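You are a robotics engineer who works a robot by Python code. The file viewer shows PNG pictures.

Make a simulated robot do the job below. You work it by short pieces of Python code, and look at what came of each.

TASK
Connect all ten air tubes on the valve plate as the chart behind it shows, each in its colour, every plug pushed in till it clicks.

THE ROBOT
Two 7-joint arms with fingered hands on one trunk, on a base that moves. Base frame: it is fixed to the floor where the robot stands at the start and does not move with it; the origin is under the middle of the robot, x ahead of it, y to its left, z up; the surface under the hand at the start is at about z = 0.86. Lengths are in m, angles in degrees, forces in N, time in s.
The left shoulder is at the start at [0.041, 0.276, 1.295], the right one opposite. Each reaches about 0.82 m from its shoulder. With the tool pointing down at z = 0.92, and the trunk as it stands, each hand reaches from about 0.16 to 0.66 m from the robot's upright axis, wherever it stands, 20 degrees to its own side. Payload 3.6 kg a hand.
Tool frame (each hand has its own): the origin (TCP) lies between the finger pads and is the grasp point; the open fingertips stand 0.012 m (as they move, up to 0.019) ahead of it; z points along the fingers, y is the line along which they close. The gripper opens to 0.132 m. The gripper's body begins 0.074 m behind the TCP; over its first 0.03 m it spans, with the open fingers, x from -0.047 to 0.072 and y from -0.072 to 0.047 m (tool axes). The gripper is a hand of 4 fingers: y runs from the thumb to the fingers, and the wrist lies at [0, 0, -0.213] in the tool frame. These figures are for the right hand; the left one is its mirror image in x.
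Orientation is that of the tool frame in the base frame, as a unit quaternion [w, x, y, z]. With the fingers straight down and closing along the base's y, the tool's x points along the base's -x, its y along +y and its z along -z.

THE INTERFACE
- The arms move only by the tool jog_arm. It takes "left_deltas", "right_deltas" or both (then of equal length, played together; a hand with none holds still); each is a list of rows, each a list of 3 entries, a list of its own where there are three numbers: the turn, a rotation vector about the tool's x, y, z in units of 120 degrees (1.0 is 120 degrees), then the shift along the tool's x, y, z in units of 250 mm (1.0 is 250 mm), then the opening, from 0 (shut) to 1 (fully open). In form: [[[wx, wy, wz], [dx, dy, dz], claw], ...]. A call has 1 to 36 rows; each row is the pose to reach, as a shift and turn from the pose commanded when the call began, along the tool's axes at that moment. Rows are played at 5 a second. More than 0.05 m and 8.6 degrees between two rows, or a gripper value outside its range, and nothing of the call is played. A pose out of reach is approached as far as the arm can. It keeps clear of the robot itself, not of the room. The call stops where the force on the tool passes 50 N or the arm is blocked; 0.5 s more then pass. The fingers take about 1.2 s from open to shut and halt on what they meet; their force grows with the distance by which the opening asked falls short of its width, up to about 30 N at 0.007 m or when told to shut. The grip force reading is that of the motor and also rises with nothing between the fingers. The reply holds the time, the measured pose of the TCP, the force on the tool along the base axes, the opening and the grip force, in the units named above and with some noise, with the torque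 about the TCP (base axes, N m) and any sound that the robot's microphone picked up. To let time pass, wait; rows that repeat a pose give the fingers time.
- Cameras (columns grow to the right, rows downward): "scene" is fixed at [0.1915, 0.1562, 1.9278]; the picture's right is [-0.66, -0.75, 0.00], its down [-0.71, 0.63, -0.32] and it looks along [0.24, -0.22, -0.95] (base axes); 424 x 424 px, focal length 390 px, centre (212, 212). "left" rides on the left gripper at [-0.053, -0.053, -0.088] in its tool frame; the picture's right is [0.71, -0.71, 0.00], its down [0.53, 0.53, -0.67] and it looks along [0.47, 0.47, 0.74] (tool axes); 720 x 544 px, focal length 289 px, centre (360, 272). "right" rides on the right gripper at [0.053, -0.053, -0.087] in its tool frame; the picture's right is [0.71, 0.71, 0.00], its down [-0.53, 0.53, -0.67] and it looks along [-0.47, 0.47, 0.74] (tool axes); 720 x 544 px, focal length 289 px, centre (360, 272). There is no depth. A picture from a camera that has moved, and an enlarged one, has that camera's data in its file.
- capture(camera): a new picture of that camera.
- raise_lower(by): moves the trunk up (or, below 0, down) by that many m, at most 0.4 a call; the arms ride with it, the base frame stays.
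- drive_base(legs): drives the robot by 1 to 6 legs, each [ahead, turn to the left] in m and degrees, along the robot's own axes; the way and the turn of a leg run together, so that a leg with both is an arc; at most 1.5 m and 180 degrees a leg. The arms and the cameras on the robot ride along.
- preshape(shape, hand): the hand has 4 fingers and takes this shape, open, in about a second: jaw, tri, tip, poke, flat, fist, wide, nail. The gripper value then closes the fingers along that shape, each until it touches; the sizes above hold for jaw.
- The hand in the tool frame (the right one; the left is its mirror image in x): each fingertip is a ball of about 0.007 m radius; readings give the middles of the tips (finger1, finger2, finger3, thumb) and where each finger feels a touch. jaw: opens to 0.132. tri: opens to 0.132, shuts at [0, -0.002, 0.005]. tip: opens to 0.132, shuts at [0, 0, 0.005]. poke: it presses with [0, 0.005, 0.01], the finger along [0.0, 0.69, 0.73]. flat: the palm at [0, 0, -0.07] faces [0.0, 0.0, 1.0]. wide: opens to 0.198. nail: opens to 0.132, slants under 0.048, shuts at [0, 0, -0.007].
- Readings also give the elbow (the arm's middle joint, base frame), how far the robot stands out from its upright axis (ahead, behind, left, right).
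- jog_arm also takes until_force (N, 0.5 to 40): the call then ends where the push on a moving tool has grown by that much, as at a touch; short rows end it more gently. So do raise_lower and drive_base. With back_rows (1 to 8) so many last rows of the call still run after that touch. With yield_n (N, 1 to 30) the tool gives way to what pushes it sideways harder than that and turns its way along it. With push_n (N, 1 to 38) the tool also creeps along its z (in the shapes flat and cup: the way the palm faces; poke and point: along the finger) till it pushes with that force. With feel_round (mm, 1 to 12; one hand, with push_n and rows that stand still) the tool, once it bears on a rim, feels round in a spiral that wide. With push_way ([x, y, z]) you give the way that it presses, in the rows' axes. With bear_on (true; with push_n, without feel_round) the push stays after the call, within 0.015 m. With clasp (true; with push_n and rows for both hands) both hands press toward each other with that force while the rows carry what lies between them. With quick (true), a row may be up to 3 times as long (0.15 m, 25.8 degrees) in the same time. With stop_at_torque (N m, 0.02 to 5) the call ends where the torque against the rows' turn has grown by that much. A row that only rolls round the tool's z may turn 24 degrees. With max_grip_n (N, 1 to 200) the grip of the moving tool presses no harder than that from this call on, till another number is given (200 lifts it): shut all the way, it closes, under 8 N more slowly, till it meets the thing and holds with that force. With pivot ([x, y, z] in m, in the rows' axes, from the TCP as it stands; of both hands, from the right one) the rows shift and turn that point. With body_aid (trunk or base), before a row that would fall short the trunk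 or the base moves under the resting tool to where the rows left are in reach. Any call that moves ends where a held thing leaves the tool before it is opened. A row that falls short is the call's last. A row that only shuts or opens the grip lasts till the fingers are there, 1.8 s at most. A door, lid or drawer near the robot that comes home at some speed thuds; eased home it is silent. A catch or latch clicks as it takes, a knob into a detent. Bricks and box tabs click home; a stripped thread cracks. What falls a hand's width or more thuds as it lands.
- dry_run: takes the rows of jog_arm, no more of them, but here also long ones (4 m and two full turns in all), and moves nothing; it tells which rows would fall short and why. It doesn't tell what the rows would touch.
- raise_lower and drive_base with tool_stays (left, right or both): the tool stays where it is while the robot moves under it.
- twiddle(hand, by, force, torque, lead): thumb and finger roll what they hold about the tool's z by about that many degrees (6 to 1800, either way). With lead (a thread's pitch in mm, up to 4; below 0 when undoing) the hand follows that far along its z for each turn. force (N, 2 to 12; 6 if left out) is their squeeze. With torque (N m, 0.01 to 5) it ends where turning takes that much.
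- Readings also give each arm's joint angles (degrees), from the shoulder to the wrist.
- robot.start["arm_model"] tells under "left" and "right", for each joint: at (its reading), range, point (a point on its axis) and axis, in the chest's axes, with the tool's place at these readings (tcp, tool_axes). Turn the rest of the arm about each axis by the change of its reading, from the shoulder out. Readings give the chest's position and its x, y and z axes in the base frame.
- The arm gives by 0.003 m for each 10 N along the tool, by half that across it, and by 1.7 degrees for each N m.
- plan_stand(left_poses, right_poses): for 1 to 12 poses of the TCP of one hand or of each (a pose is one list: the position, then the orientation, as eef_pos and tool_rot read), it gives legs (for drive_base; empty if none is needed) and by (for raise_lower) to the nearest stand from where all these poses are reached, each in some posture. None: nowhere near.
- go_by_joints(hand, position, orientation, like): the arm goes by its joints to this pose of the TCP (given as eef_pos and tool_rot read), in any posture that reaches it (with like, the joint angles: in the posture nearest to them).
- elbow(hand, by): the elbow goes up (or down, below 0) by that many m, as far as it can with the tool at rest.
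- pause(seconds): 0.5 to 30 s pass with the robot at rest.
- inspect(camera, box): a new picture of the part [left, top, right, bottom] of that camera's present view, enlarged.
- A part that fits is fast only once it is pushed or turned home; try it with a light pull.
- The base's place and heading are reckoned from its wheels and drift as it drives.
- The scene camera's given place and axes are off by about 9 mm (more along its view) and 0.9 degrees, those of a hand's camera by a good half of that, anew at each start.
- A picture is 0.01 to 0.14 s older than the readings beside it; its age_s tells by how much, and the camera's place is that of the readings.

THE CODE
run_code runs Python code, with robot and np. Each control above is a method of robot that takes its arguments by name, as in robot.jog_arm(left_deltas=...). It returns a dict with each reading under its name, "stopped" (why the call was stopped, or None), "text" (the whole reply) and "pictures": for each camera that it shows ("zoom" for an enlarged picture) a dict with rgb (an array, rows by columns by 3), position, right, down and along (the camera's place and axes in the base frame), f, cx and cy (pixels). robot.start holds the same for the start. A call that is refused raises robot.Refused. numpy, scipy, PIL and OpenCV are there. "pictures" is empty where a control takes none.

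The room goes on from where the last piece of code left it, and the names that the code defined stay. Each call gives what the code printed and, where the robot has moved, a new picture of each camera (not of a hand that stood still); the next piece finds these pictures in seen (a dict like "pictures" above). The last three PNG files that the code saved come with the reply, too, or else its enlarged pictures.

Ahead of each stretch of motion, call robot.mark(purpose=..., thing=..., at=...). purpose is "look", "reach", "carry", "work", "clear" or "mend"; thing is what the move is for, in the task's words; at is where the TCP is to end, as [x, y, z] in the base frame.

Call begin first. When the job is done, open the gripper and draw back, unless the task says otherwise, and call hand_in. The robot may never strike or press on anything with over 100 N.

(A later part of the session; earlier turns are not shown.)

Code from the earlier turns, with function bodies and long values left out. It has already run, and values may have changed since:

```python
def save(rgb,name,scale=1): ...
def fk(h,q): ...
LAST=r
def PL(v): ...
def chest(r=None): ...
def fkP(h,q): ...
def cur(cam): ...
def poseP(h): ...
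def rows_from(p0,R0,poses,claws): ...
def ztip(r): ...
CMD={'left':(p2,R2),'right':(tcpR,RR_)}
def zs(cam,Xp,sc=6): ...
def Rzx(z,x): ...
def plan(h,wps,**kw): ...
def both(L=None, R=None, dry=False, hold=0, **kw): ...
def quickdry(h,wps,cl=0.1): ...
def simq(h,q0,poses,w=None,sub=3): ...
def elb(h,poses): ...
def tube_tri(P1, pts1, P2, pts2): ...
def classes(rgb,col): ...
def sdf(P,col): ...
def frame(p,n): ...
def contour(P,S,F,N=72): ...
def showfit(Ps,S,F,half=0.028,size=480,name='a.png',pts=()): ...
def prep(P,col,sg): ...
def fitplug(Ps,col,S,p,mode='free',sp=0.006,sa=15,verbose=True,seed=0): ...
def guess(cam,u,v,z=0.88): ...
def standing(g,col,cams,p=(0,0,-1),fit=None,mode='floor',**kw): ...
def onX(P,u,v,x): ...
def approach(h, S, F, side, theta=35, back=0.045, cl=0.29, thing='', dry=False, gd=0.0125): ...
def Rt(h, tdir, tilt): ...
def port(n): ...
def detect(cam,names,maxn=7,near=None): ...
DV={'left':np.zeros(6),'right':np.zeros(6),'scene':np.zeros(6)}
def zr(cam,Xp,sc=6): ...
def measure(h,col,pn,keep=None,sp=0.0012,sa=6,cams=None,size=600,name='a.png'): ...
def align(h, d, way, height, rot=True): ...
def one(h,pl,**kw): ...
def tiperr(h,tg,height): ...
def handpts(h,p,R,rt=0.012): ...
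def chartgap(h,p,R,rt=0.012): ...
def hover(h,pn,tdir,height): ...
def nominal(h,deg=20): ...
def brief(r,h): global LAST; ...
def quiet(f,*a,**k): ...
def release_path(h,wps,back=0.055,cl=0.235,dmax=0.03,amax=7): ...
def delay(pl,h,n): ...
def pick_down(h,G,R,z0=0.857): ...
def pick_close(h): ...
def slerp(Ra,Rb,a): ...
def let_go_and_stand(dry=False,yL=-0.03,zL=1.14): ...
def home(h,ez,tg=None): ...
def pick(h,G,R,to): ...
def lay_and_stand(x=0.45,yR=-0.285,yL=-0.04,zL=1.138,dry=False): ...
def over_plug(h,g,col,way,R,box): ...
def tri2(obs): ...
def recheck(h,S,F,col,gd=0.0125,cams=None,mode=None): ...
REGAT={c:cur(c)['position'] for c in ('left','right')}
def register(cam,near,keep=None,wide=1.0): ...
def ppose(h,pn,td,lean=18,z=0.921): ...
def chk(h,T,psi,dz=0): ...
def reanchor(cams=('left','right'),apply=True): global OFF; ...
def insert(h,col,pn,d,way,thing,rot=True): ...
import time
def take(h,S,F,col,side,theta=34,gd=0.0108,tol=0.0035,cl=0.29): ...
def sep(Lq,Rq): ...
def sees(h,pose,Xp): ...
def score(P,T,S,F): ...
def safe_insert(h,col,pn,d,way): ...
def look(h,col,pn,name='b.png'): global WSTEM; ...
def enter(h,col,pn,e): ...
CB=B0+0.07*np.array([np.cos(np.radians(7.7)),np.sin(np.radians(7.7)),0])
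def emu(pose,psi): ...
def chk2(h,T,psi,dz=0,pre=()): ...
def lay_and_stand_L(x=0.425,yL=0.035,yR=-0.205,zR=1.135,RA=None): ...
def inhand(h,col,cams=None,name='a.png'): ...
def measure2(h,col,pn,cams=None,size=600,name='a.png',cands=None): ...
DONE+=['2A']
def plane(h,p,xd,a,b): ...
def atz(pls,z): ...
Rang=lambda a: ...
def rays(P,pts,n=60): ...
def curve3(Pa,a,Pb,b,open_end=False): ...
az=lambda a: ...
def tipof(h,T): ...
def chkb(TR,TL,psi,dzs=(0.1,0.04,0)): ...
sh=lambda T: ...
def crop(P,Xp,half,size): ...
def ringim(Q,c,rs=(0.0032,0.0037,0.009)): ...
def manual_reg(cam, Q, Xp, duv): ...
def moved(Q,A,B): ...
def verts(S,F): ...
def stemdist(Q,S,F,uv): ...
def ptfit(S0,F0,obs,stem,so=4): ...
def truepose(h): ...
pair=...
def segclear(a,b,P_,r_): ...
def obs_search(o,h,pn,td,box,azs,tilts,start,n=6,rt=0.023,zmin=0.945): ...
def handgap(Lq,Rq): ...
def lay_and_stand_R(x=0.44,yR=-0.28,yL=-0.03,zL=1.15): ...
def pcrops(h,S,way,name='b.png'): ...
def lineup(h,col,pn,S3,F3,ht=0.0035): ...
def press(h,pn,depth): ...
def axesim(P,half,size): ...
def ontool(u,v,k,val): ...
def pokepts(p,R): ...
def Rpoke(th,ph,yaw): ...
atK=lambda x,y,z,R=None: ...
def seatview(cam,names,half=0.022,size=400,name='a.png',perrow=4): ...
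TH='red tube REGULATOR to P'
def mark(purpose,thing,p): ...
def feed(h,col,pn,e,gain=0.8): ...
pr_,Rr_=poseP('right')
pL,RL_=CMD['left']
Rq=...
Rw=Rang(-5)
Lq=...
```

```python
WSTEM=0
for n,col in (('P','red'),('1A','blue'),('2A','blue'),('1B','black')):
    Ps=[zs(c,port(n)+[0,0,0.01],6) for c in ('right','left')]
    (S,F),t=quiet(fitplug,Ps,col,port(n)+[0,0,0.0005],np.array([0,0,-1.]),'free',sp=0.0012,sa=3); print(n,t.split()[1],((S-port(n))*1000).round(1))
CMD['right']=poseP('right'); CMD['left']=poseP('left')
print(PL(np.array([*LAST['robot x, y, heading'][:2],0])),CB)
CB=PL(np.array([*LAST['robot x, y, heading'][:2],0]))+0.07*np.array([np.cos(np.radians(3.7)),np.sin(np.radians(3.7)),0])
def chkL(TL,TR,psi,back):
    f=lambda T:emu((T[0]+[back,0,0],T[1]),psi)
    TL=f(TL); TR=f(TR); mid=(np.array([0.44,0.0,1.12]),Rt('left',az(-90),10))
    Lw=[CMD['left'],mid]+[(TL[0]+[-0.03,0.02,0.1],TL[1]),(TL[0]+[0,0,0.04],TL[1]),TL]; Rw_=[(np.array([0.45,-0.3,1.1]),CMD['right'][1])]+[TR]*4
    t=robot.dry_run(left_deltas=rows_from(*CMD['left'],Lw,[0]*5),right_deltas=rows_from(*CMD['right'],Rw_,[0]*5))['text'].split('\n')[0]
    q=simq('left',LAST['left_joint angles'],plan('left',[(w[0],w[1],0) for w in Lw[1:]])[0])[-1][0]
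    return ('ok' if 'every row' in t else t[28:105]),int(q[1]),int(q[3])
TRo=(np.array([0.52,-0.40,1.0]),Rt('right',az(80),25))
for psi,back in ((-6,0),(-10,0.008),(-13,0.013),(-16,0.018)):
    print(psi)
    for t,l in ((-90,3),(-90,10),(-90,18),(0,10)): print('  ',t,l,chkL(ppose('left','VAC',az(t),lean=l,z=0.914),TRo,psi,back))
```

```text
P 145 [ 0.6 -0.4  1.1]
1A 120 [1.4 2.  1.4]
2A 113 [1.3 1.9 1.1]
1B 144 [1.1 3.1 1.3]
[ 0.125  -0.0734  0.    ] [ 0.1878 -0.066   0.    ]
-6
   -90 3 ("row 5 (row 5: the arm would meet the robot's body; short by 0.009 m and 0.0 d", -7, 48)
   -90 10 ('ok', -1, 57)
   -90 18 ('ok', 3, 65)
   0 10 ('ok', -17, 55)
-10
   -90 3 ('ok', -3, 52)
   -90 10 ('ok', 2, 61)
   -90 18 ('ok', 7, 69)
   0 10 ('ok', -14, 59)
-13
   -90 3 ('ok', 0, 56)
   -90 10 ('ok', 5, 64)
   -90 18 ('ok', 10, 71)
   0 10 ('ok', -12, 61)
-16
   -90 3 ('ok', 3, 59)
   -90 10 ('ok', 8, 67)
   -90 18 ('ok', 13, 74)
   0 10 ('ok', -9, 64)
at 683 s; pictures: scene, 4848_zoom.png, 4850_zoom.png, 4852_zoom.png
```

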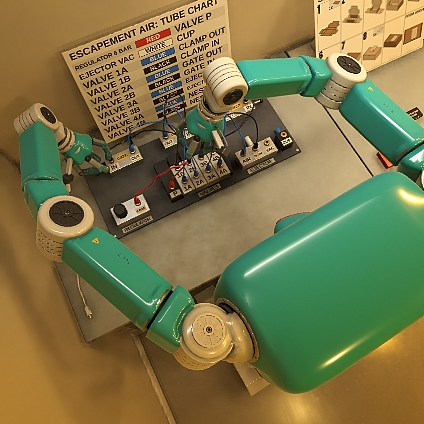

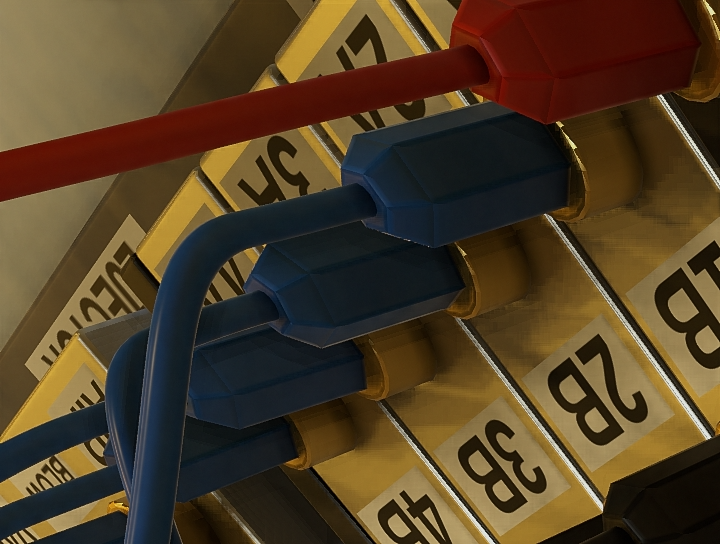

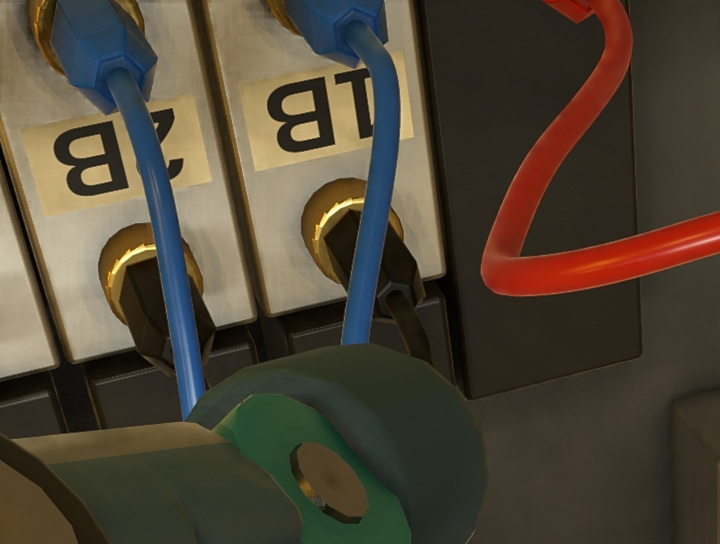

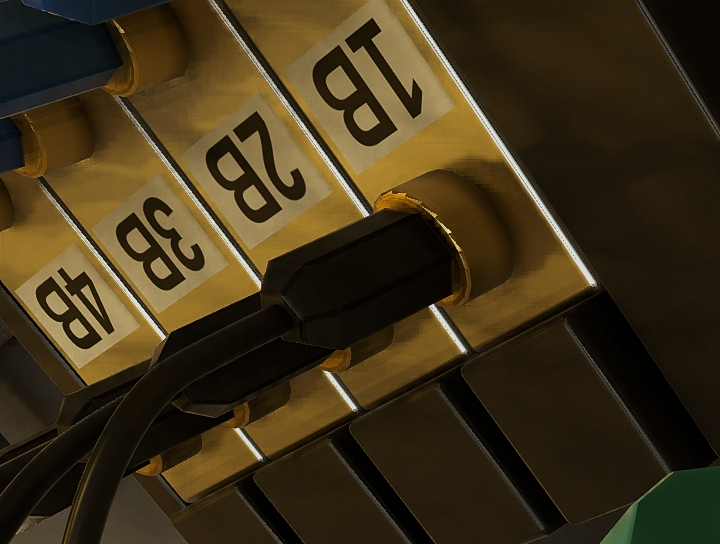

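```python
TH='white tube VAC to CUP'
Rq=plan('right',[(np.array([0.485,-0.025,1.115]),Rt('right',az(88),20),0.25),(np.array([0.468,-0.135,1.04]),Rt('right',az(96),22),0.28),(np.array([0.474,-0.193,0.99]),Rt('right',az(100),22),0.28)],dmax=0.028,amax=6)
elb('right',Rq[0]); rr=both(R=Rq,dry=True)
# elbow of the left arm after the turn
T=CMD['left']; o=simq('left',LAST['left_joint angles'],[emu(T,a) for a in (-2.5,-5,-7.5,-10)]); eb=emu((o[-1][1],np.eye(3)),10)[0]; print('left elbow after the turn',eb,o[-1][0].round())
if 'every row' in rr['text'] and eb[1]<0.41:
    mark('reach',TH,[0.714,0.372,0.94]); r=both(R=Rq)
    if not r['stopped']:
        r=robot.drive_base(legs=[[-0.005,-10]],tool_stays='left'); brief(r,'both'); print(r['robot x, y, heading'])
        CH=chest(); CMD['left']=poseP('left'); CMD['right']=poseP('right'); time.sleep(0.5)
        for c in ('left','right'): DV[c]=np.zeros(6)
        REGAT.clear(); print([(c,[o[0] for o in detect(c,['VAC','CUP'])]) for c in ('left','right','scene')])
```

```text
right elbow min [ 0.405 -0.538  1.11 ] max [ 0.498 -0.31   1.207] q end [ 48.  52. -43. 128.  84. -86.  24.] q6 range -96.0 -86.0 q2min 18.0
13 rows; every row is in reach
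right fingertips at the last pose, as now bent (base frame): [[0.39, -0.297, 0.991], [0.421, -0.3, 0.991], [0.419, -0.329, 0.978], [0.387, -0.325, 0.979]]
left elbow after the turn [0.45   0.3954 1.2801] [  88.   66. -106.   68.  139.  -74.  -62.]
t 686.4 
  right [ 0.473 -0.194  0.989] F [-0.5  0.8 -0.8] w 0.0357 grip 0.1 q [48, 53, -44, 128, 84, -85, 25] elb [ 0.4  -0.54  1.11]
  right err mm [-1.3 -1.8 -1.7] deg [ 0.44  0.1  -0.13]
t 689.0 
  left [0.673 0.249 0.991] F [-0.8  0.3  0. ] w 0.0308 grip 0.1 q [87, 65, -104, 66, 138, -76, -63] elb [0.45 0.39 1.27]
  right [ 0.44  -0.253  0.987] F [-0.5 -0.7  0. ] w 0.0357 grip 0.2 q [47, 55, -43, 129, 85, -85, 24] elb [ 0.31 -0.58  1.12]
[0.1001, -0.0913, -21.9]
[('left', ['CUP']), ('right', ['VAC']), ('scene', ['VAC', 'CUP'])]
at 689 s; pictures: scene, right, 4882_zoom.png, 4884_zoom.png, 4885_zoom.png
```

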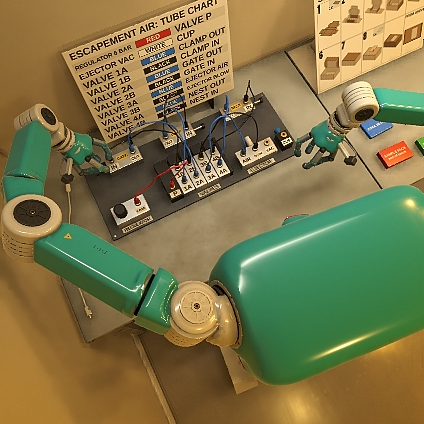

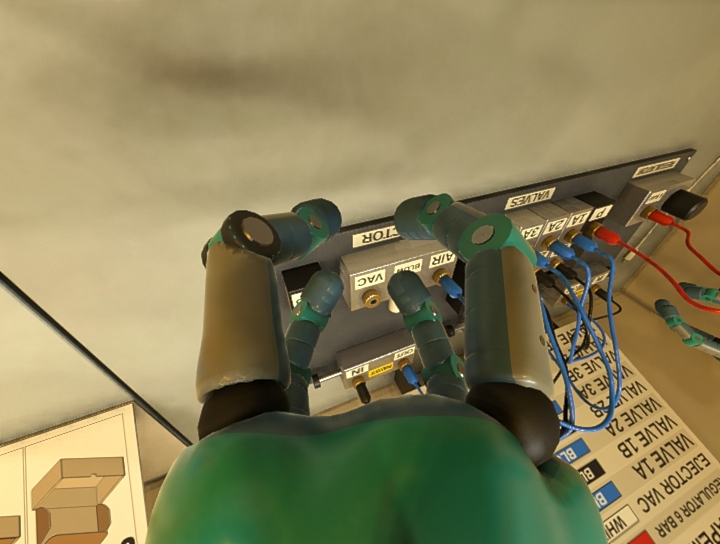

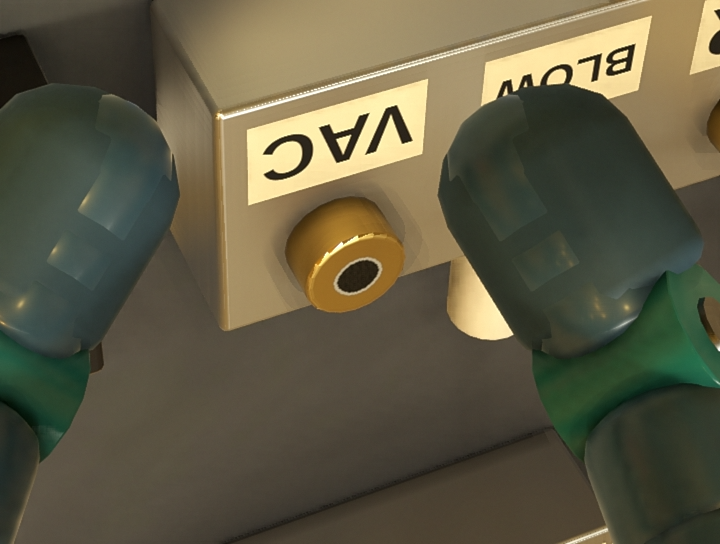

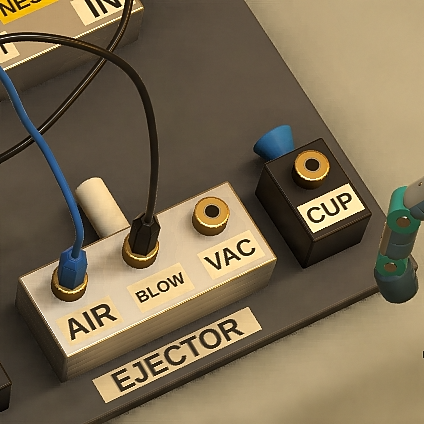

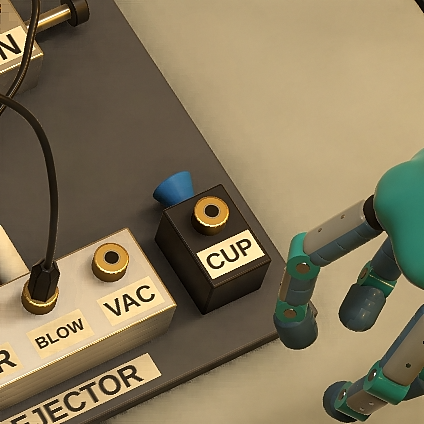

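```python
CB=PL(np.array([*LAST['robot x, y, heading'][:2],0]))+0.07*np.array([np.cos(np.radians(-6.3)),np.sin(np.radians(-6.3)),0])
pL,RL_=CMD['left']; Rw=Rang(-5)
Lq=plan('left',[(np.array([0.695,0.325,0.985]),slerp(RL_,Rw,0.7),0.6),(np.array([0.712,0.372,0.94]),Rw,1.0)],dmax=0.018,amax=5)
carry=[(np.array([0.714,0.372,0.857]),Rw),(np.array([0.705,0.37,0.93]),Rw),(np.array([0.67,0.345,1.02]),Rang(-5)),(np.array([0.60,0.29,1.09]),Rang(-5)),(np.array([0.50,0.20,1.12]),Rang(5)),(np.array([0.45,0.06,1.17]),Rang(45)),(np.array([0.44,-0.07,1.2]),Rang(85))]
o=elb('left',Lq[0]+carry); print([round(a[1][1],3) for a in o]); print(quickdry('left',[Lq[0][-1]]+carry,1))
```

```text
left elbow min [0.346 0.201 1.208] max [0.46  0.444 1.496] q end [ 142.   39. -105.  106.  142.  -69.   76.] q6 range -77.0 -58.0 q2min 39.0
[np.float64(0.391), np.float64(0.392), np.float64(0.393), np.float64(0.394), np.float64(0.395), np.float64(0.397), np.float64(0.397), np.float64(0.397), np.float64(0.397), np.float64(0.397), np.float64(0.396), np.float64(0.378), np.float64(0.4), np.float64(0.424), np.float64(0.444), np.float64(0.44), np.float64(0.333), np.float64(0.201)]
every row is in reach
at 689 s; pictures: scene
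```

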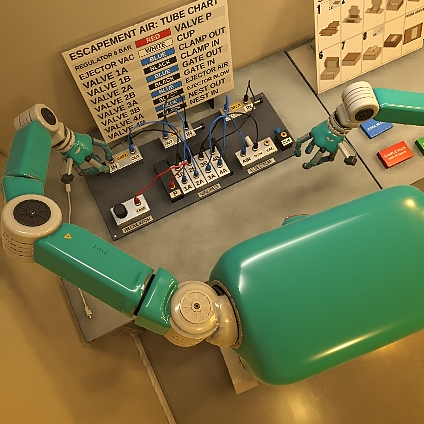

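```python
def swivel(h,qd,by):
    q=np.radians(qd).astype(float); p0,R0,pts=fkP(h,q); z0=pts[3][2]; last=z0
    for it in range(400):
        pp,RR,pt,axs=fk(h,q); J=np.vstack([np.cross(axs,pp-pt).T,0.3*axs.T]); n=np.linalg.svd(J)[2][-1]
        if (fkP(h,q+0.01*n)[2][3][2]-fkP(h,q)[2][3][2])*by<0: n=-n
        q=np.radians(simq(h,np.degrees(q+0.01*n),[(p0,R0)],sub=1)[0][0]); z=fkP(h,q)[2][3][2]
        if abs(z-z0)>=abs(by) or abs(z-last)<2e-5: break
        last=z
    return np.degrees(q)
cw=[(np.array([0.705,0.365,0.93]),Rw,0),(np.array([0.675,0.33,1.02]),Rang(-5),0),(np.array([0.61,0.255,1.11]),Rang(-5),0),(np.array([0.51,0.15,1.15]),Rang(10),0),(np.array([0.45,0.03,1.18]),Rang(50),0),(np.array([0.44,-0.07,1.2]),Rang(85),0)]
keep=CMD['left']; CMD['left']=(np.array([0.714,0.372,0.857]),Rw); C=plan('left',cw,dmax=0.02,amax=7); CMD['left']=keep
for by in (0.02,0.035,0.05):
    q=swivel('left',LAST['left_joint angles'],by); o=simq('left',q,Lq[0]+[(np.array([0.714,0.372,0.857]),Rw)]+C[0]); Q=np.array([a[0] for a in o]); e=np.array([a[1] for a in o])
    print(by,q.round(),'maxY',e[:,1].max().round(3),'qmin',Q.min(0).round(),'qmax',Q.max(0).round())
print([np.linalg.norm(T[0]-[0.365,0.447,0.866]).round(2) for T in C[0][::2]])
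```

```text
0.02 [  94.   63. -118.   66.  148.  -72.  -68.] maxY 0.404 qmin [  80.   33. -128.   51.  120.  -72.  -91.] qmax [ 156.   76. -118.  124.  159.  -55.   60.]
0.035 [  99.   61. -128.   65.  156.  -70.  -72.] maxY 0.38 qmin [  83.   25. -144.   51.  129.  -70.  -95.] qmax [ 166.   70. -129.  123.  176.  -52.   45.]
0.05 [ 104.   57. -140.   65.  167.  -68.  -78.] maxY 0.351 qmin [  87.   14. -160.   51.  143.  -68. -100.] qmax [ 174.   61. -141.  123.  197.  -48.   27.]
[np.float64(0.36), np.float64(0.36), np.float64(0.36), np.float64(0.36), np.float64(0.36), np.float64(0.37), np.float64(0.38), np.float64(0.39), np.float64(0.4), np.float64(0.41), np.float64(0.41), np.float64(0.43), np.float64(0.45), np.float64(0.47), np.float64(0.5), np.float64(0.53), np.float64(0.57), np.float64(0.6), np.float64(0.62)]
at 689 s; pictures: none, as the robot has not moved
```

```python
mark('reach',TH,[0.714,0.372,0.94]); r=robot.elbow(hand='left',by=0.022); brief(r,'left'); CMD['left']=poseP('left'); pL,RL_=CMD['left']
Lq=plan('left',[(np.array([0.695,0.325,0.985]),slerp(RL_,Rw,0.7),0.6),(np.array([0.712,0.371,0.94]),Rw,1.0)],dmax=0.018,amax=5)
o=elb('left',Lq[0]); rr=both(L=Lq,dry=True)
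if 'every row' in rr['text'] and max(a[1][1] for a in o)<0.41:
    r=both(L=Lq)
    if not r['stopped']:
        WSTEM=0; G=over_plug('left',(0.714,0.372),'white',(0.966,-0.26,0),Rw,(0.58,0.86,0.28,0.50))
```

```text
t 689.9 
  left [0.674 0.249 0.991] F [-0.1 -0.2  1. ] w 0.0308 grip 0.1 q [94, 63, -118, 66, 148, -72, -68] elb [0.45 0.38 1.3 ]
left elbow min [0.447 0.377 1.282] max [0.453 0.383 1.307] q end [  91.   63. -124.   61.  128.  -60.  -87.] q6 range -72.0 -60.0 q2min 63.0
11 rows; every row is in reach
left fingertips at the last pose, as now bent (base frame): [[0.766, 0.174, 0.934], [0.779, 0.146, 0.933], [0.807, 0.159, 0.934], [0.794, 0.187, 0.934]]
t 693.2 
  left [0.712 0.372 0.938] F [-0.4 -1.2 -0.8] w 0.132 grip 0.0 q [88, 64, -117, 61, 123, -62, -86] elb [0.45 0.39 1.27]
  left err mm [ 0.4  0.5 -2.2] deg [-0.12  0.18  0.01]
t 694.1 
  left [0.712 0.372 0.938] F [-0.1 -0.4  0.4] w 0.132 grip 0.0 q [88, 64, -117, 61, 123, -62, -86] elb [0.45 0.39 1.27]
score 84 shoulder [0.7258 0.368  0.866 ] way [ 0.9642 -0.2652  0.    ] tip [0.7354 0.3654 0.866 ]
[0.7147 0.3711 0.866 ]
at 694 s; pictures: scene, left, a.png, b.png
```

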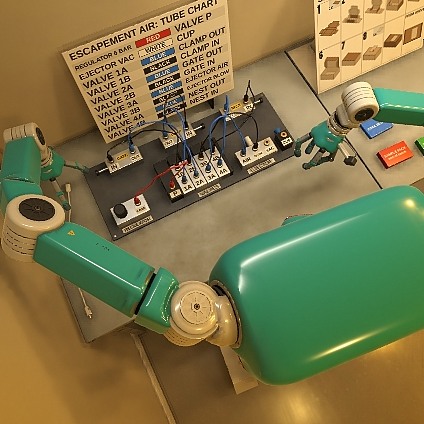

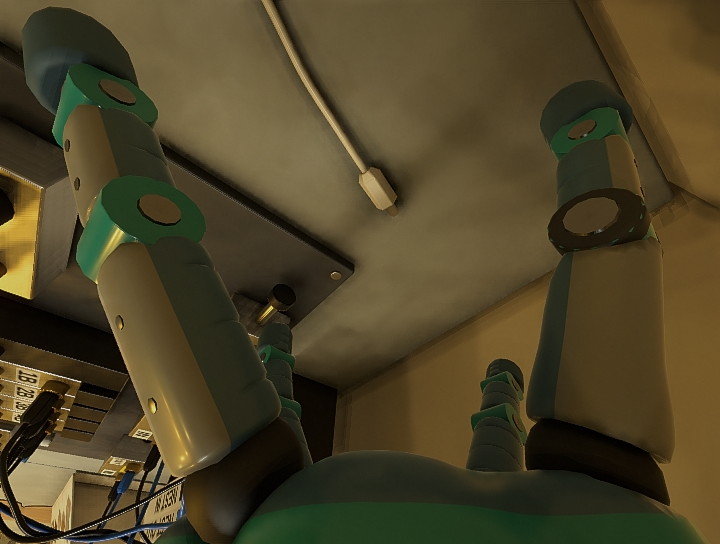

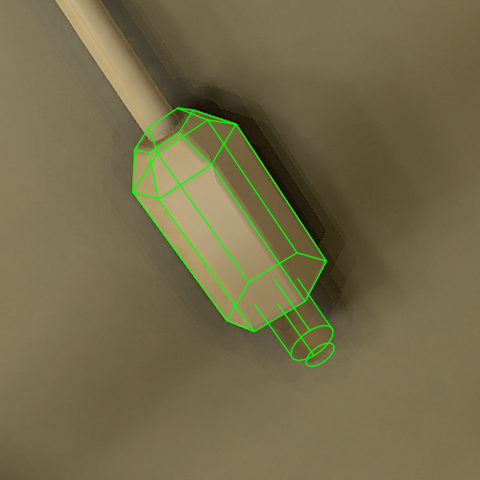

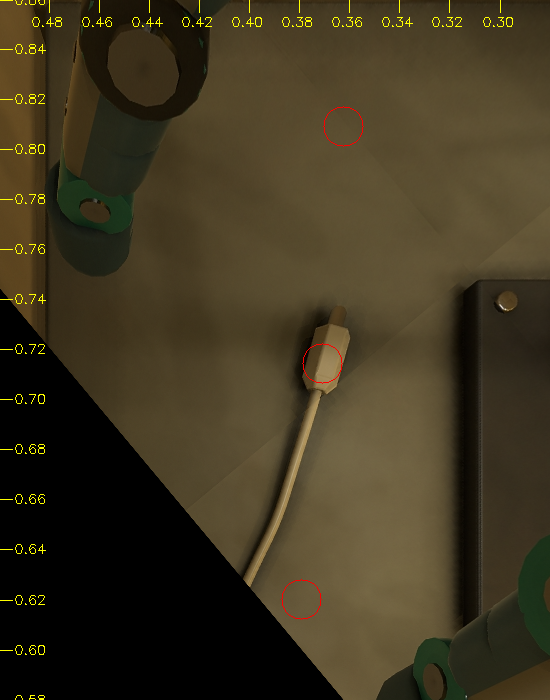

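```python
mark('reach',TH,G); ok=pick('left',G,Rang(-9),[0.44,-0.07,1.2]); print(ok)
```

```text
t 697.8 
  left [0.715 0.372 0.859] F [ 0.2 -0.4  2.5] w 0.0225 grip 0.1 q [78, 58, -115, 52, 124, -56, -93] elb [0.46 0.37 1.22]
  err mm [-0.9 -0.6  1.8] deg [-0.09 -0.31  0.12]
[[0.6209 0.3851 0.8647]
 [0.7108 0.3529 0.8656]
 [0.8047 0.3567 0.8656]
 [0.7161 0.3877 0.8655]]
t 699.4 
  left [0.715 0.372 0.86 ] F [-0.7 -1.1  4.1] w 0.0117 grip 5.1 q [78, 58, -115, 52, 124, -56, -93] elb [0.46 0.37 1.22]
  err mm [-1.1 -0.3  2.2] deg [-0.05 -0.28  0.13]
t 700.6 
  left [0.715 0.372 0.892] F [ 0.8 -0.3 -0.7] w 0.0108 grip 4.7 q [82, 61, -115, 56, 122, -59, -91] elb [0.46 0.38 1.24]
  err mm [ 1.7  2.1 -1.5] deg [0.07 0.05 0.05]
True
at 701 s; pictures: scene, left
```

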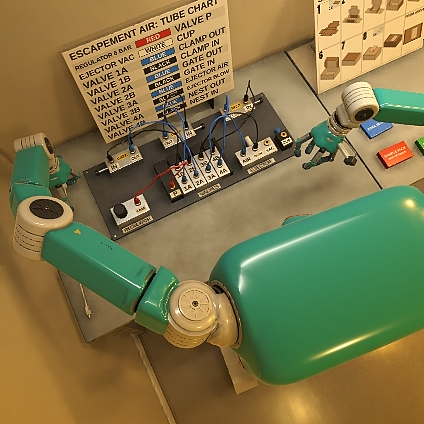

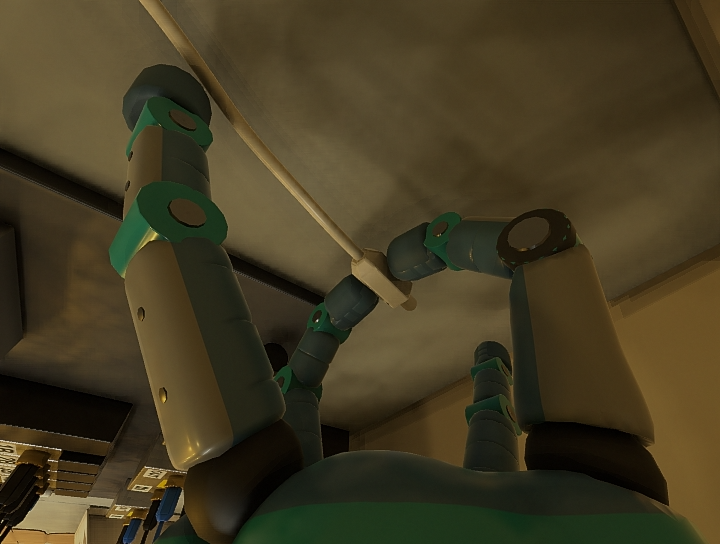

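```python
CMD['left']=poseP('left')
cw=[(np.array([0.705,0.355,0.95]),Rang(-9),0),(np.array([0.68,0.295,1.04]),Rang(-12),0),(np.array([0.635,0.21,1.125]),Rang(-12),0),(np.array([0.54,0.10,1.165]),Rang(8),0),(np.array([0.46,0.0,1.185]),Rang(48),0),(np.array([0.44,-0.075,1.195]),Rang(82),0)]
C=plan('left',cw,dmax=0.021,amax=7); o=elb('left',C[0]); print([round(a[1][1],3) for a in o]); print(np.array([a[0] for a in o]).max(0).round(),np.array([a[0] for a in o]).min(0).round())
rr=both(L=C,dry=True)
if 'every row' in rr['text'] and max(a[1][1] for a in o)<0.405:
    mark('carry',TH,cw[-1][0]); r=both(L=C); time.sleep(3.2); save(cur('right')['rgb'],'c.png',1.3)
```

```text
left elbow min [0.345 0.175 1.245] max [0.456 0.397 1.518] q end [ 151.   35. -116.  105.  152.  -63.   64.] q6 range -77.0 -59.0 q2min 35.0
[np.float64(0.383), np.float64(0.388), np.float64(0.391), np.float64(0.394), np.float64(0.396), np.float64(0.397), np.float64(0.397), np.float64(0.396), np.float64(0.396), np.float64(0.394), np.float64(0.393), np.float64(0.391), np.float64(0.388), np.float64(0.385), np.float64(0.382), np.float64(0.378), np.float64(0.374), np.float64(0.37), np.float64(0.366), np.float64(0.361), np.float64(0.355), np.float64(0.347), np.float64(0.338), np.float64(0.328), np.float64(0.317), np.float64(0.304), np.float64(0.291), np.float64(0.275), np.float64(0.257), np.float64(0.241), np.float64(0.225), np.float64(0.208), np.float64(0.192), np.float64(0.18), np.float64(0.175)]
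[ 151.   71. -113.  116.  152.  -59.   64.] [  83.   35. -117.   57.  117.  -77.  -90.]
35 rows; every row is in reach
left fingertips at the last pose, as now bent (base frame): [[0.372, -0.264, 1.193], [0.413, -0.196, 1.202], [0.437, -0.114, 1.196], [0.392, -0.187, 1.202]]
t 707.9 
  left [ 0.441 -0.076  1.198] F [-0.1  0.7 -0.1] w 0.0103 grip 5.3 q [143, 38, -105, 105, 143, -68, 73] elb [0.38 0.19 1.49]
  left err mm [-0.1 -2.5 -0. ] deg [-0.2  -0.1  -0.02]
at 709 s; pictures: scene, left, c.png
```

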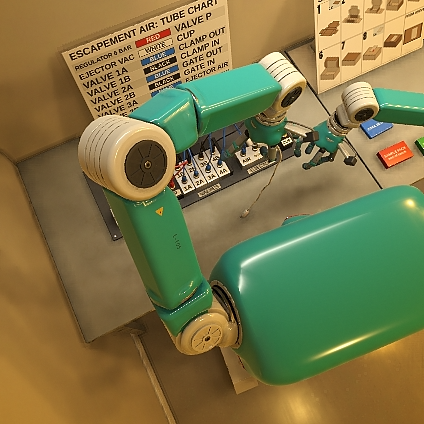

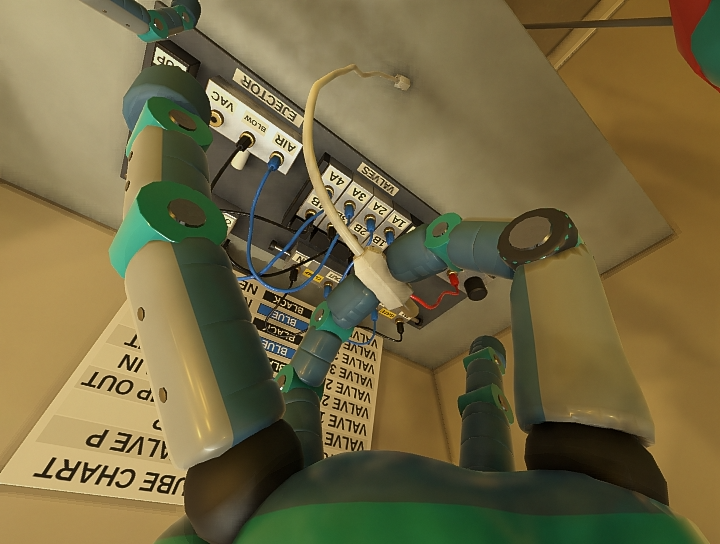

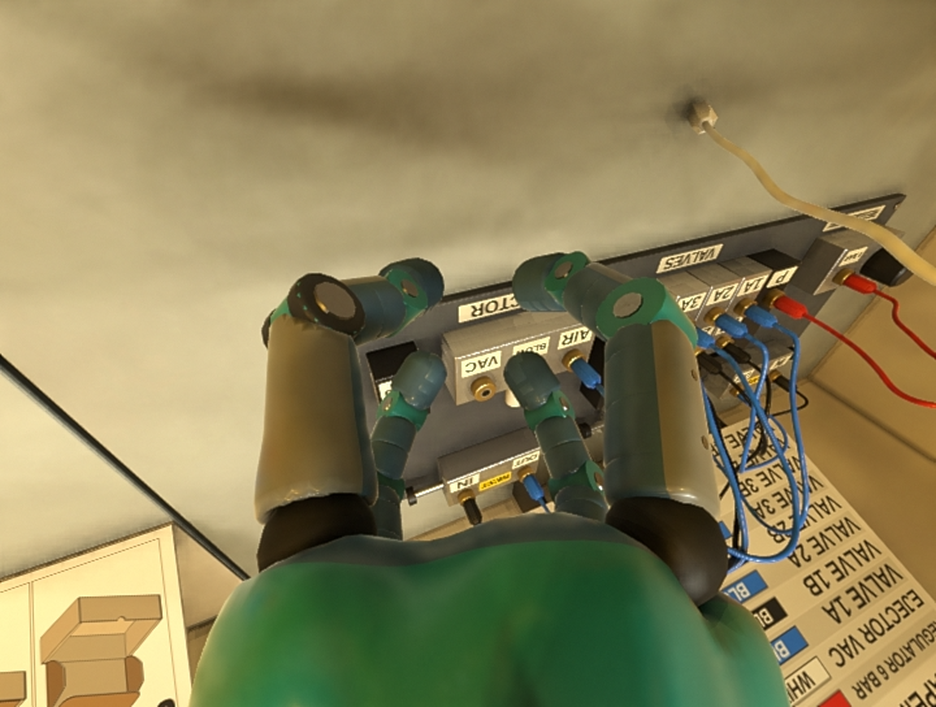

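```python
g=tri2([('left',402,82),('right',702/1.3,116/1.3),('scene',244,213)]); print(g)
S,F=standing(g,'white',('right','left','scene'),p=(-0.4,0.6,-0.7),mode='floor',sa=20)
Ps=[zs(c,g,6) for c in ('right','left','scene')]; save(np.hstack([crop(P,g,0.05,500)['rgb'] for P in Ps]),'b.png')
```

```text
[ 0.4058 -0.0512  0.8768]
score 103 shoulder [ 0.4044 -0.0461  0.8694] way [-0.0767  0.5735 -0.8156] tip [ 0.4036 -0.0404  0.8613]
at 709 s; pictures: a.png, b.png
```

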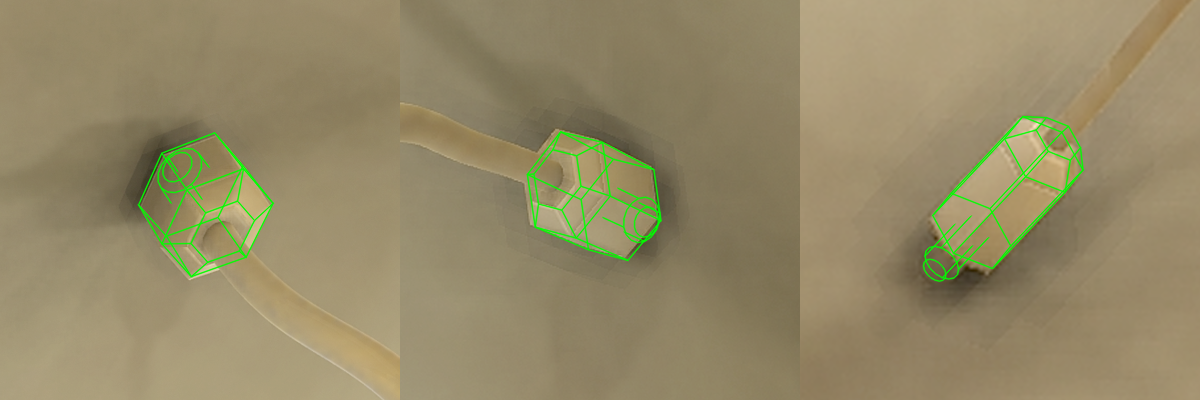

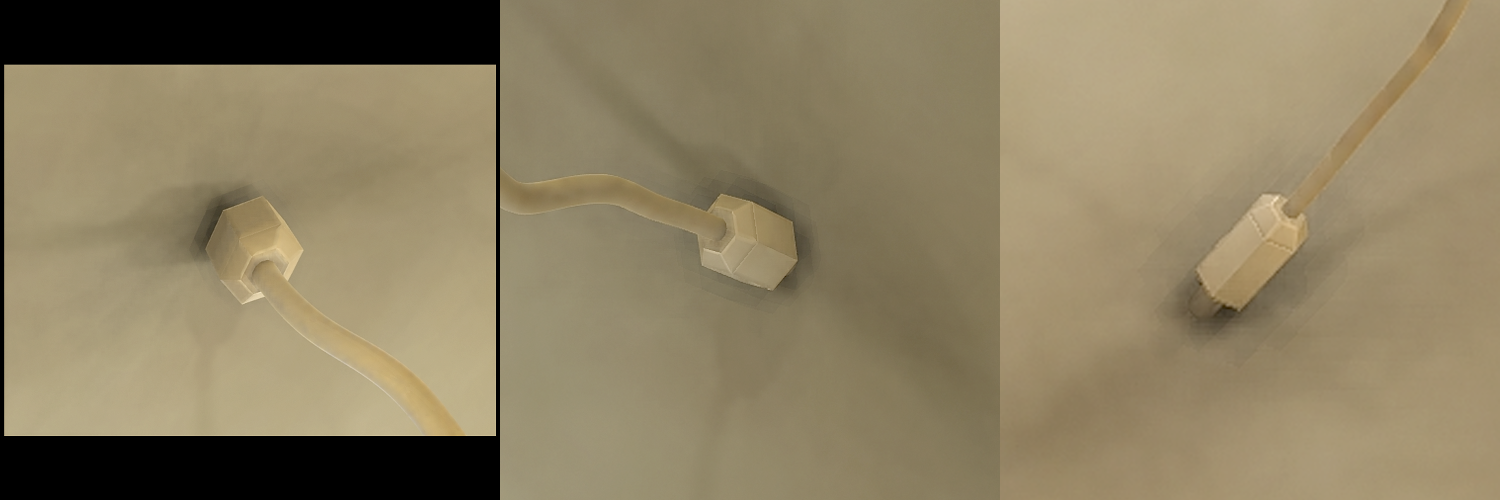

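```python
CMD['left']=poseP('left'); pL,RL_=CMD['left']
Lq=plan('left',[(pL+[0.003,-0.004,0.017],RL_,0)],dmax=0.004); rr=both(L=Lq,dry=True)
if 'every row' in rr['text']:
    mark('carry',TH,Lq[0][-1][0]); r=both(L=Lq); time.sleep(3.2); save(cur('right')['rgb'],'c.png',1.3)
```

```text
7 rows; every row is in reach
left fingertips at the last pose, as now bent (base frame): [[0.374, -0.269, 1.21], [0.414, -0.201, 1.22], [0.438, -0.122, 1.211], [0.394, -0.192, 1.22]]
t 710.2 
  left [ 0.443 -0.081  1.213] F [-0.2  0.5 -0.5] w 0.0103 grip 4.8 q [143, 38, -104, 102, 144, -71, 72] elb [0.38 0.19 1.5 ]
  left err mm [ 0.8  0.4 -0.8] deg [ 0.02 -0.01  0.03]
at 712 s; pictures: scene, left, c.png
```

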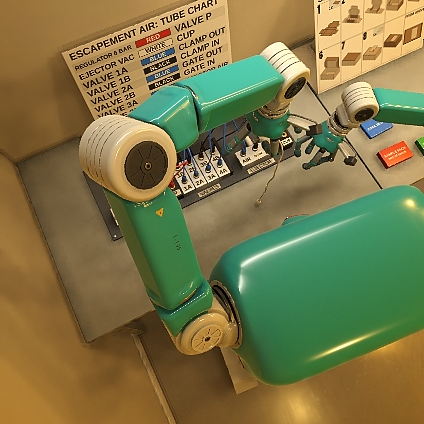

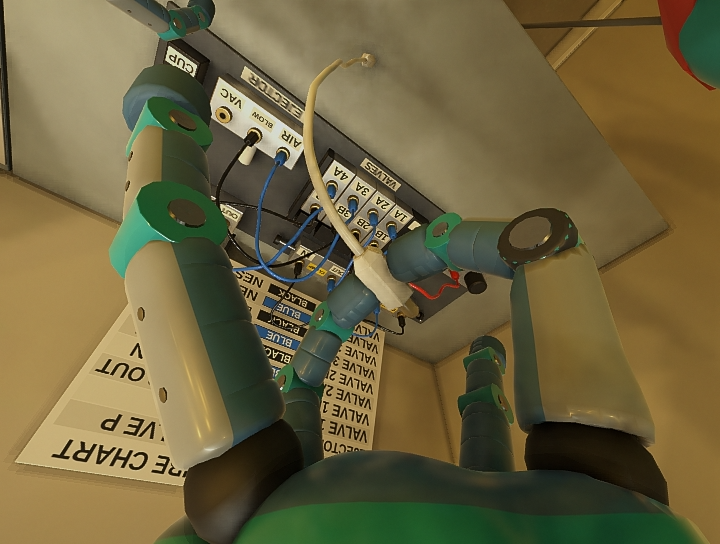

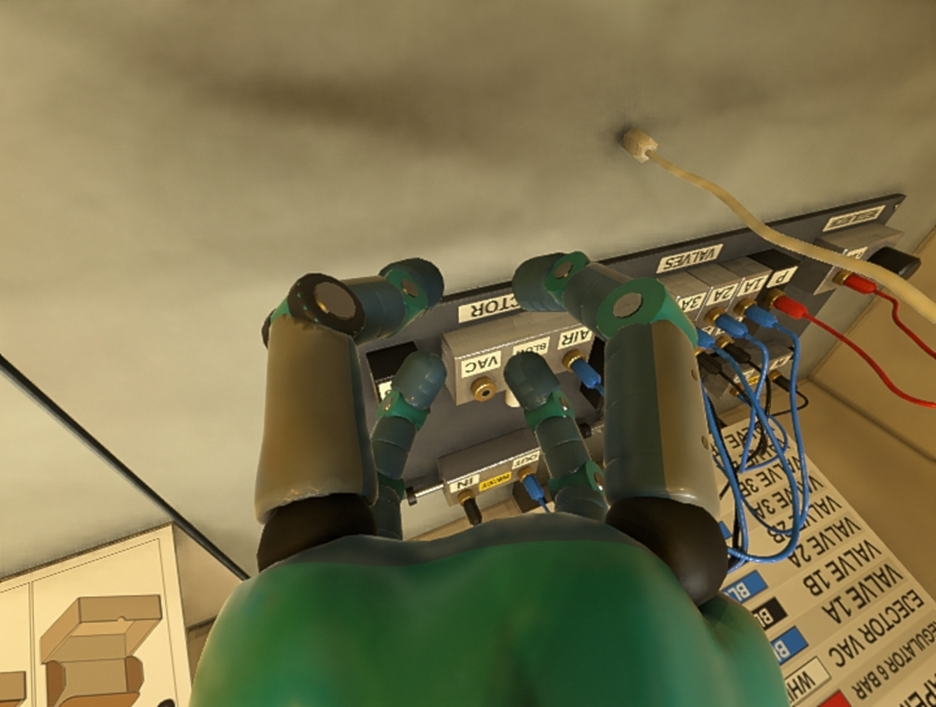

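```python
g=tri2([('left',368,60),('right',638/1.3,145/1.3),('scene',258,203)]); print(g)
S,F=standing(g,'white',('right','left','scene'),p=(-0.15,0.25,-0.95),mode='free',sa=15)
approach('right',S,F,[0,1,0],theta=31,gd=0.0115,cl=0.26,dry=True)
```

```text
[ 0.4161 -0.1001  0.88  ]
score 65 shoulder [ 0.4158 -0.0962  0.8704] way [-0.061   0.2764 -0.9591] tip [ 0.4152 -0.0935  0.8608]
right elbow min [ 0.271 -0.578  0.993] max [ 0.305 -0.503  1.111] q end [ 31.  34. -53. 116.  71. -61.  15.] q6 range -84.0 -61.0 q2min 34.0
tool z [-0.0433  0.7319 -0.68  ]
15 rows; every row is in reach
right fingertips at the last pose, as now bent (base frame): [[0.362, -0.191, 0.895], [0.395, -0.201, 0.893], [0.387, -0.223, 0.867], [0.353, -0.214, 0.87]]
at 712 s; pictures: scene, a.png
```

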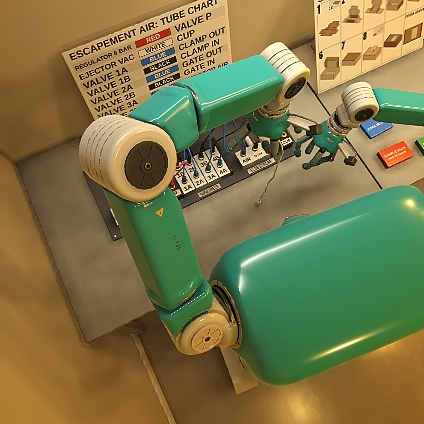

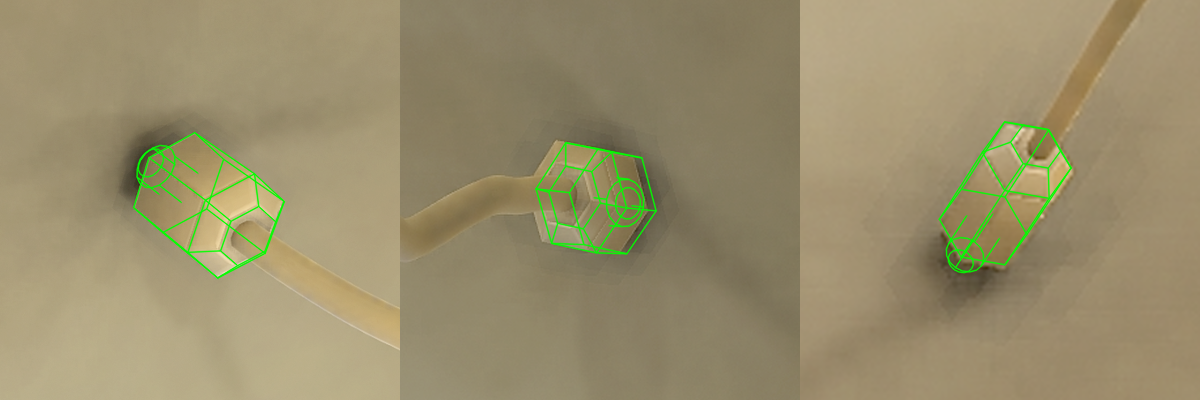

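```python
mark('reach',TH,S+[0,0,0.012]); r=robot.elbow(hand='right',by=0.08); brief(r,'right')
ok=take('right',S,F,'white',[0,1,0],theta=27,gd=0.012,cl=0.25); print(ok)
```

```text
t 712.8 
  right [ 0.439 -0.253  0.988] F [-0.3 -0.5 -0.4] w 0.0357 grip 0.1 q [62, 64, -62, 129, 90, -69, 24] elb [ 0.31 -0.6   1.19]
right elbow min [ 0.316 -0.593  1.06 ] max [ 0.331 -0.521  1.186] q end [ 47.  41. -70. 118.  73. -49.  26.] q6 range -68.0 -49.0 q2min 41.0
tool z [-0.0464  0.6826 -0.7293]
15 rows; every row is in reach
right fingertips at the last pose, as now bent (base frame): [[0.362, -0.19, 0.894], [0.396, -0.2, 0.893], [0.387, -0.224, 0.868], [0.353, -0.215, 0.871]]
t 716.4 
  right [ 0.416 -0.103  0.886] F [-0.1 -0.5 -0.3] w 0.0324 grip 0.1 q [46, 41, -69, 118, 73, -50, 26] elb [ 0.33 -0.52  1.06]
  right err mm [-1.2 -0.3 -0.3] deg [-0.02  0.07  0.12]
[[0.0227, 0.0, 0.0049], [0.0, 0.022, 0.0041], [-0.0226, 0.0001, 0.0052], [0.0003, -0.0223, 0.0048]]
score 17 shoulder [ 0.4143 -0.0987  0.8702] way [-0.0318  0.3002 -0.9534] tip [ 0.414  -0.0957  0.8607]
grasp point in tool [-0.8 -1.7  3.4] angle 25.6
t 718.2 
  right [ 0.416 -0.103  0.886] F [-0.4  0.5 -0.3] w 0.0168 grip 13.2 q [46, 41, -69, 118, 73, -50, 26] elb [ 0.33 -0.52  1.06]
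  right err mm [-1.1 -0.6 -0.2] deg [-0.03  0.04  0.11]
[[0.0098, -0.0002, 0.0032], [-0.0002, 0.0117, 0.0036], [-0.0115, -0.0006, 0.0026], [-0.0001, -0.0114, 0.0024]] [[0.0059, 0.0014, 0.0019], [0.0004, 0.007, 0.002], [-0.0076, -0.001, 0.0034], [-0.001, -0.0068, 0.0042]]
True
at 718 s; pictures: scene, right, a.png
```

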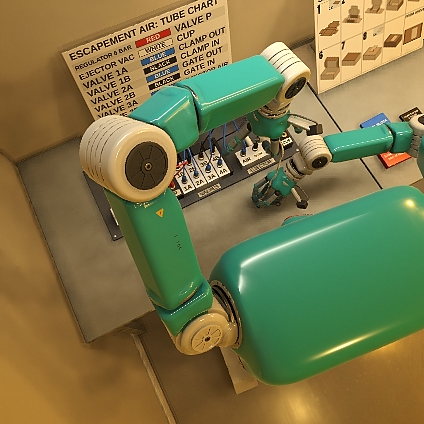

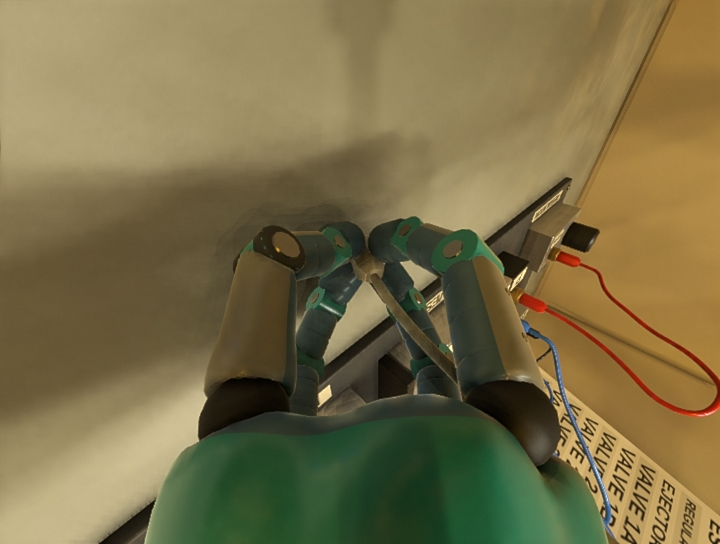

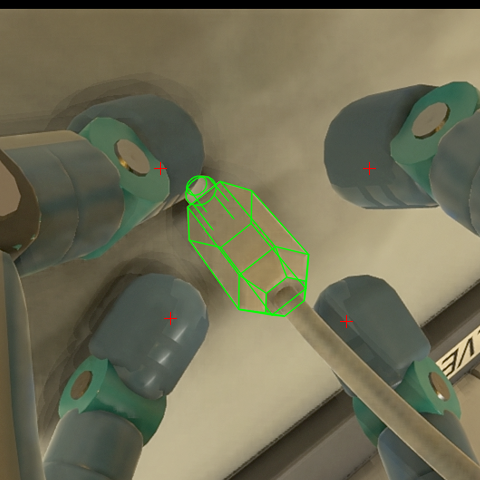

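```python
lay_and_stand_L(x=0.425,yL=0.015,yR=-0.215,zR=1.17,RA=Rang(86))
time.sleep(3)
```

```text
left elbow min [0.379 0.051 1.366] max [0.448 0.208 1.497] q end [ 124.    9. -142.  122.   74.  -12.  135.] q6 range -69.0 -5.0 q2min 6.0
21 rows; every row is in reach
left fingertips at the last pose, as now bent (base frame): [[0.387, -0.172, 0.869], [0.423, -0.101, 0.879], [0.441, -0.02, 0.87], [0.402, -0.093, 0.879]]
right fingertips at the last pose, as now bent (base frame): [[0.357, -0.314, 0.97], [0.372, -0.318, 0.97], [0.368, -0.332, 0.964], [0.353, -0.327, 0.964]]
t 722.8 
  left [0.425 0.017 0.873] F [0.2 0.4 0.4] w 0.0092 grip 4.5 q [114, 20, -133, 123, 78, -28, 124] elb [0.48 0.14 1.35]
  right [ 0.437 -0.214  0.969] F [ 0.8  0.3 -0.1] w 0.0163 grip 13.2 q [62, 56, -65, 129, 83, -70, 31] elb [ 0.34 -0.57  1.17]
  left err mm [-0.6  1.   1.8] deg [0.   0.22 0.1 ]
  right err mm [ 2.  -0.1 -1.2] deg [-0.11 -0.04 -0.12]
left elbow min [0.436 0.135 1.343] max [0.482 0.226 1.44 ] q end [ 130.   40. -138.  136.   62.   -8.   91.] q6 range -28.0 -8.0 q2min 20.0
16 rows; every row is in reach
left fingertips at the last pose, as now bent (base frame): [[0.352, -0.147, 1.008], [0.426, -0.117, 0.998], [0.49, -0.075, 0.967], [0.415, -0.1, 0.993]]
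right fingertips at the last pose, as now bent (base frame): [[0.355, -0.315, 1.168], [0.369, -0.318, 1.168], [0.365, -0.333, 1.168], [0.35, -0.329, 1.168]]
t 727.0 
  left [0.435 0.007 0.99 ] F [ 1.   0.9 -1.2] w 0.132 grip 0.2 q [129, 41, -137, 136, 66, -10, 86] elb [0.44 0.23 1.44]
  right [ 0.434 -0.215  1.173] F [-0.8 -0.2 -0.5] w 0.0162 grip 13.0 q [96, 49, -57, 119, 112, -101, 42] elb [ 0.39 -0.49  1.32]
  left err mm [-0.1  0.5 -0.2] deg [ 0.29 -0.13 -0.25]
  right err mm [-1.   0.1  0.2] deg [ 0.07  0.07 -0.14]
t 728.0 
  left [0.435 0.007 0.99 ] F [ 0.5 -0.1 -0.2] w 0.132 grip 0.0 q [129, 41, -137, 136, 66, -10, 86] elb [0.44 0.23 1.44]
at 728 s; pictures: scene, right, left
```

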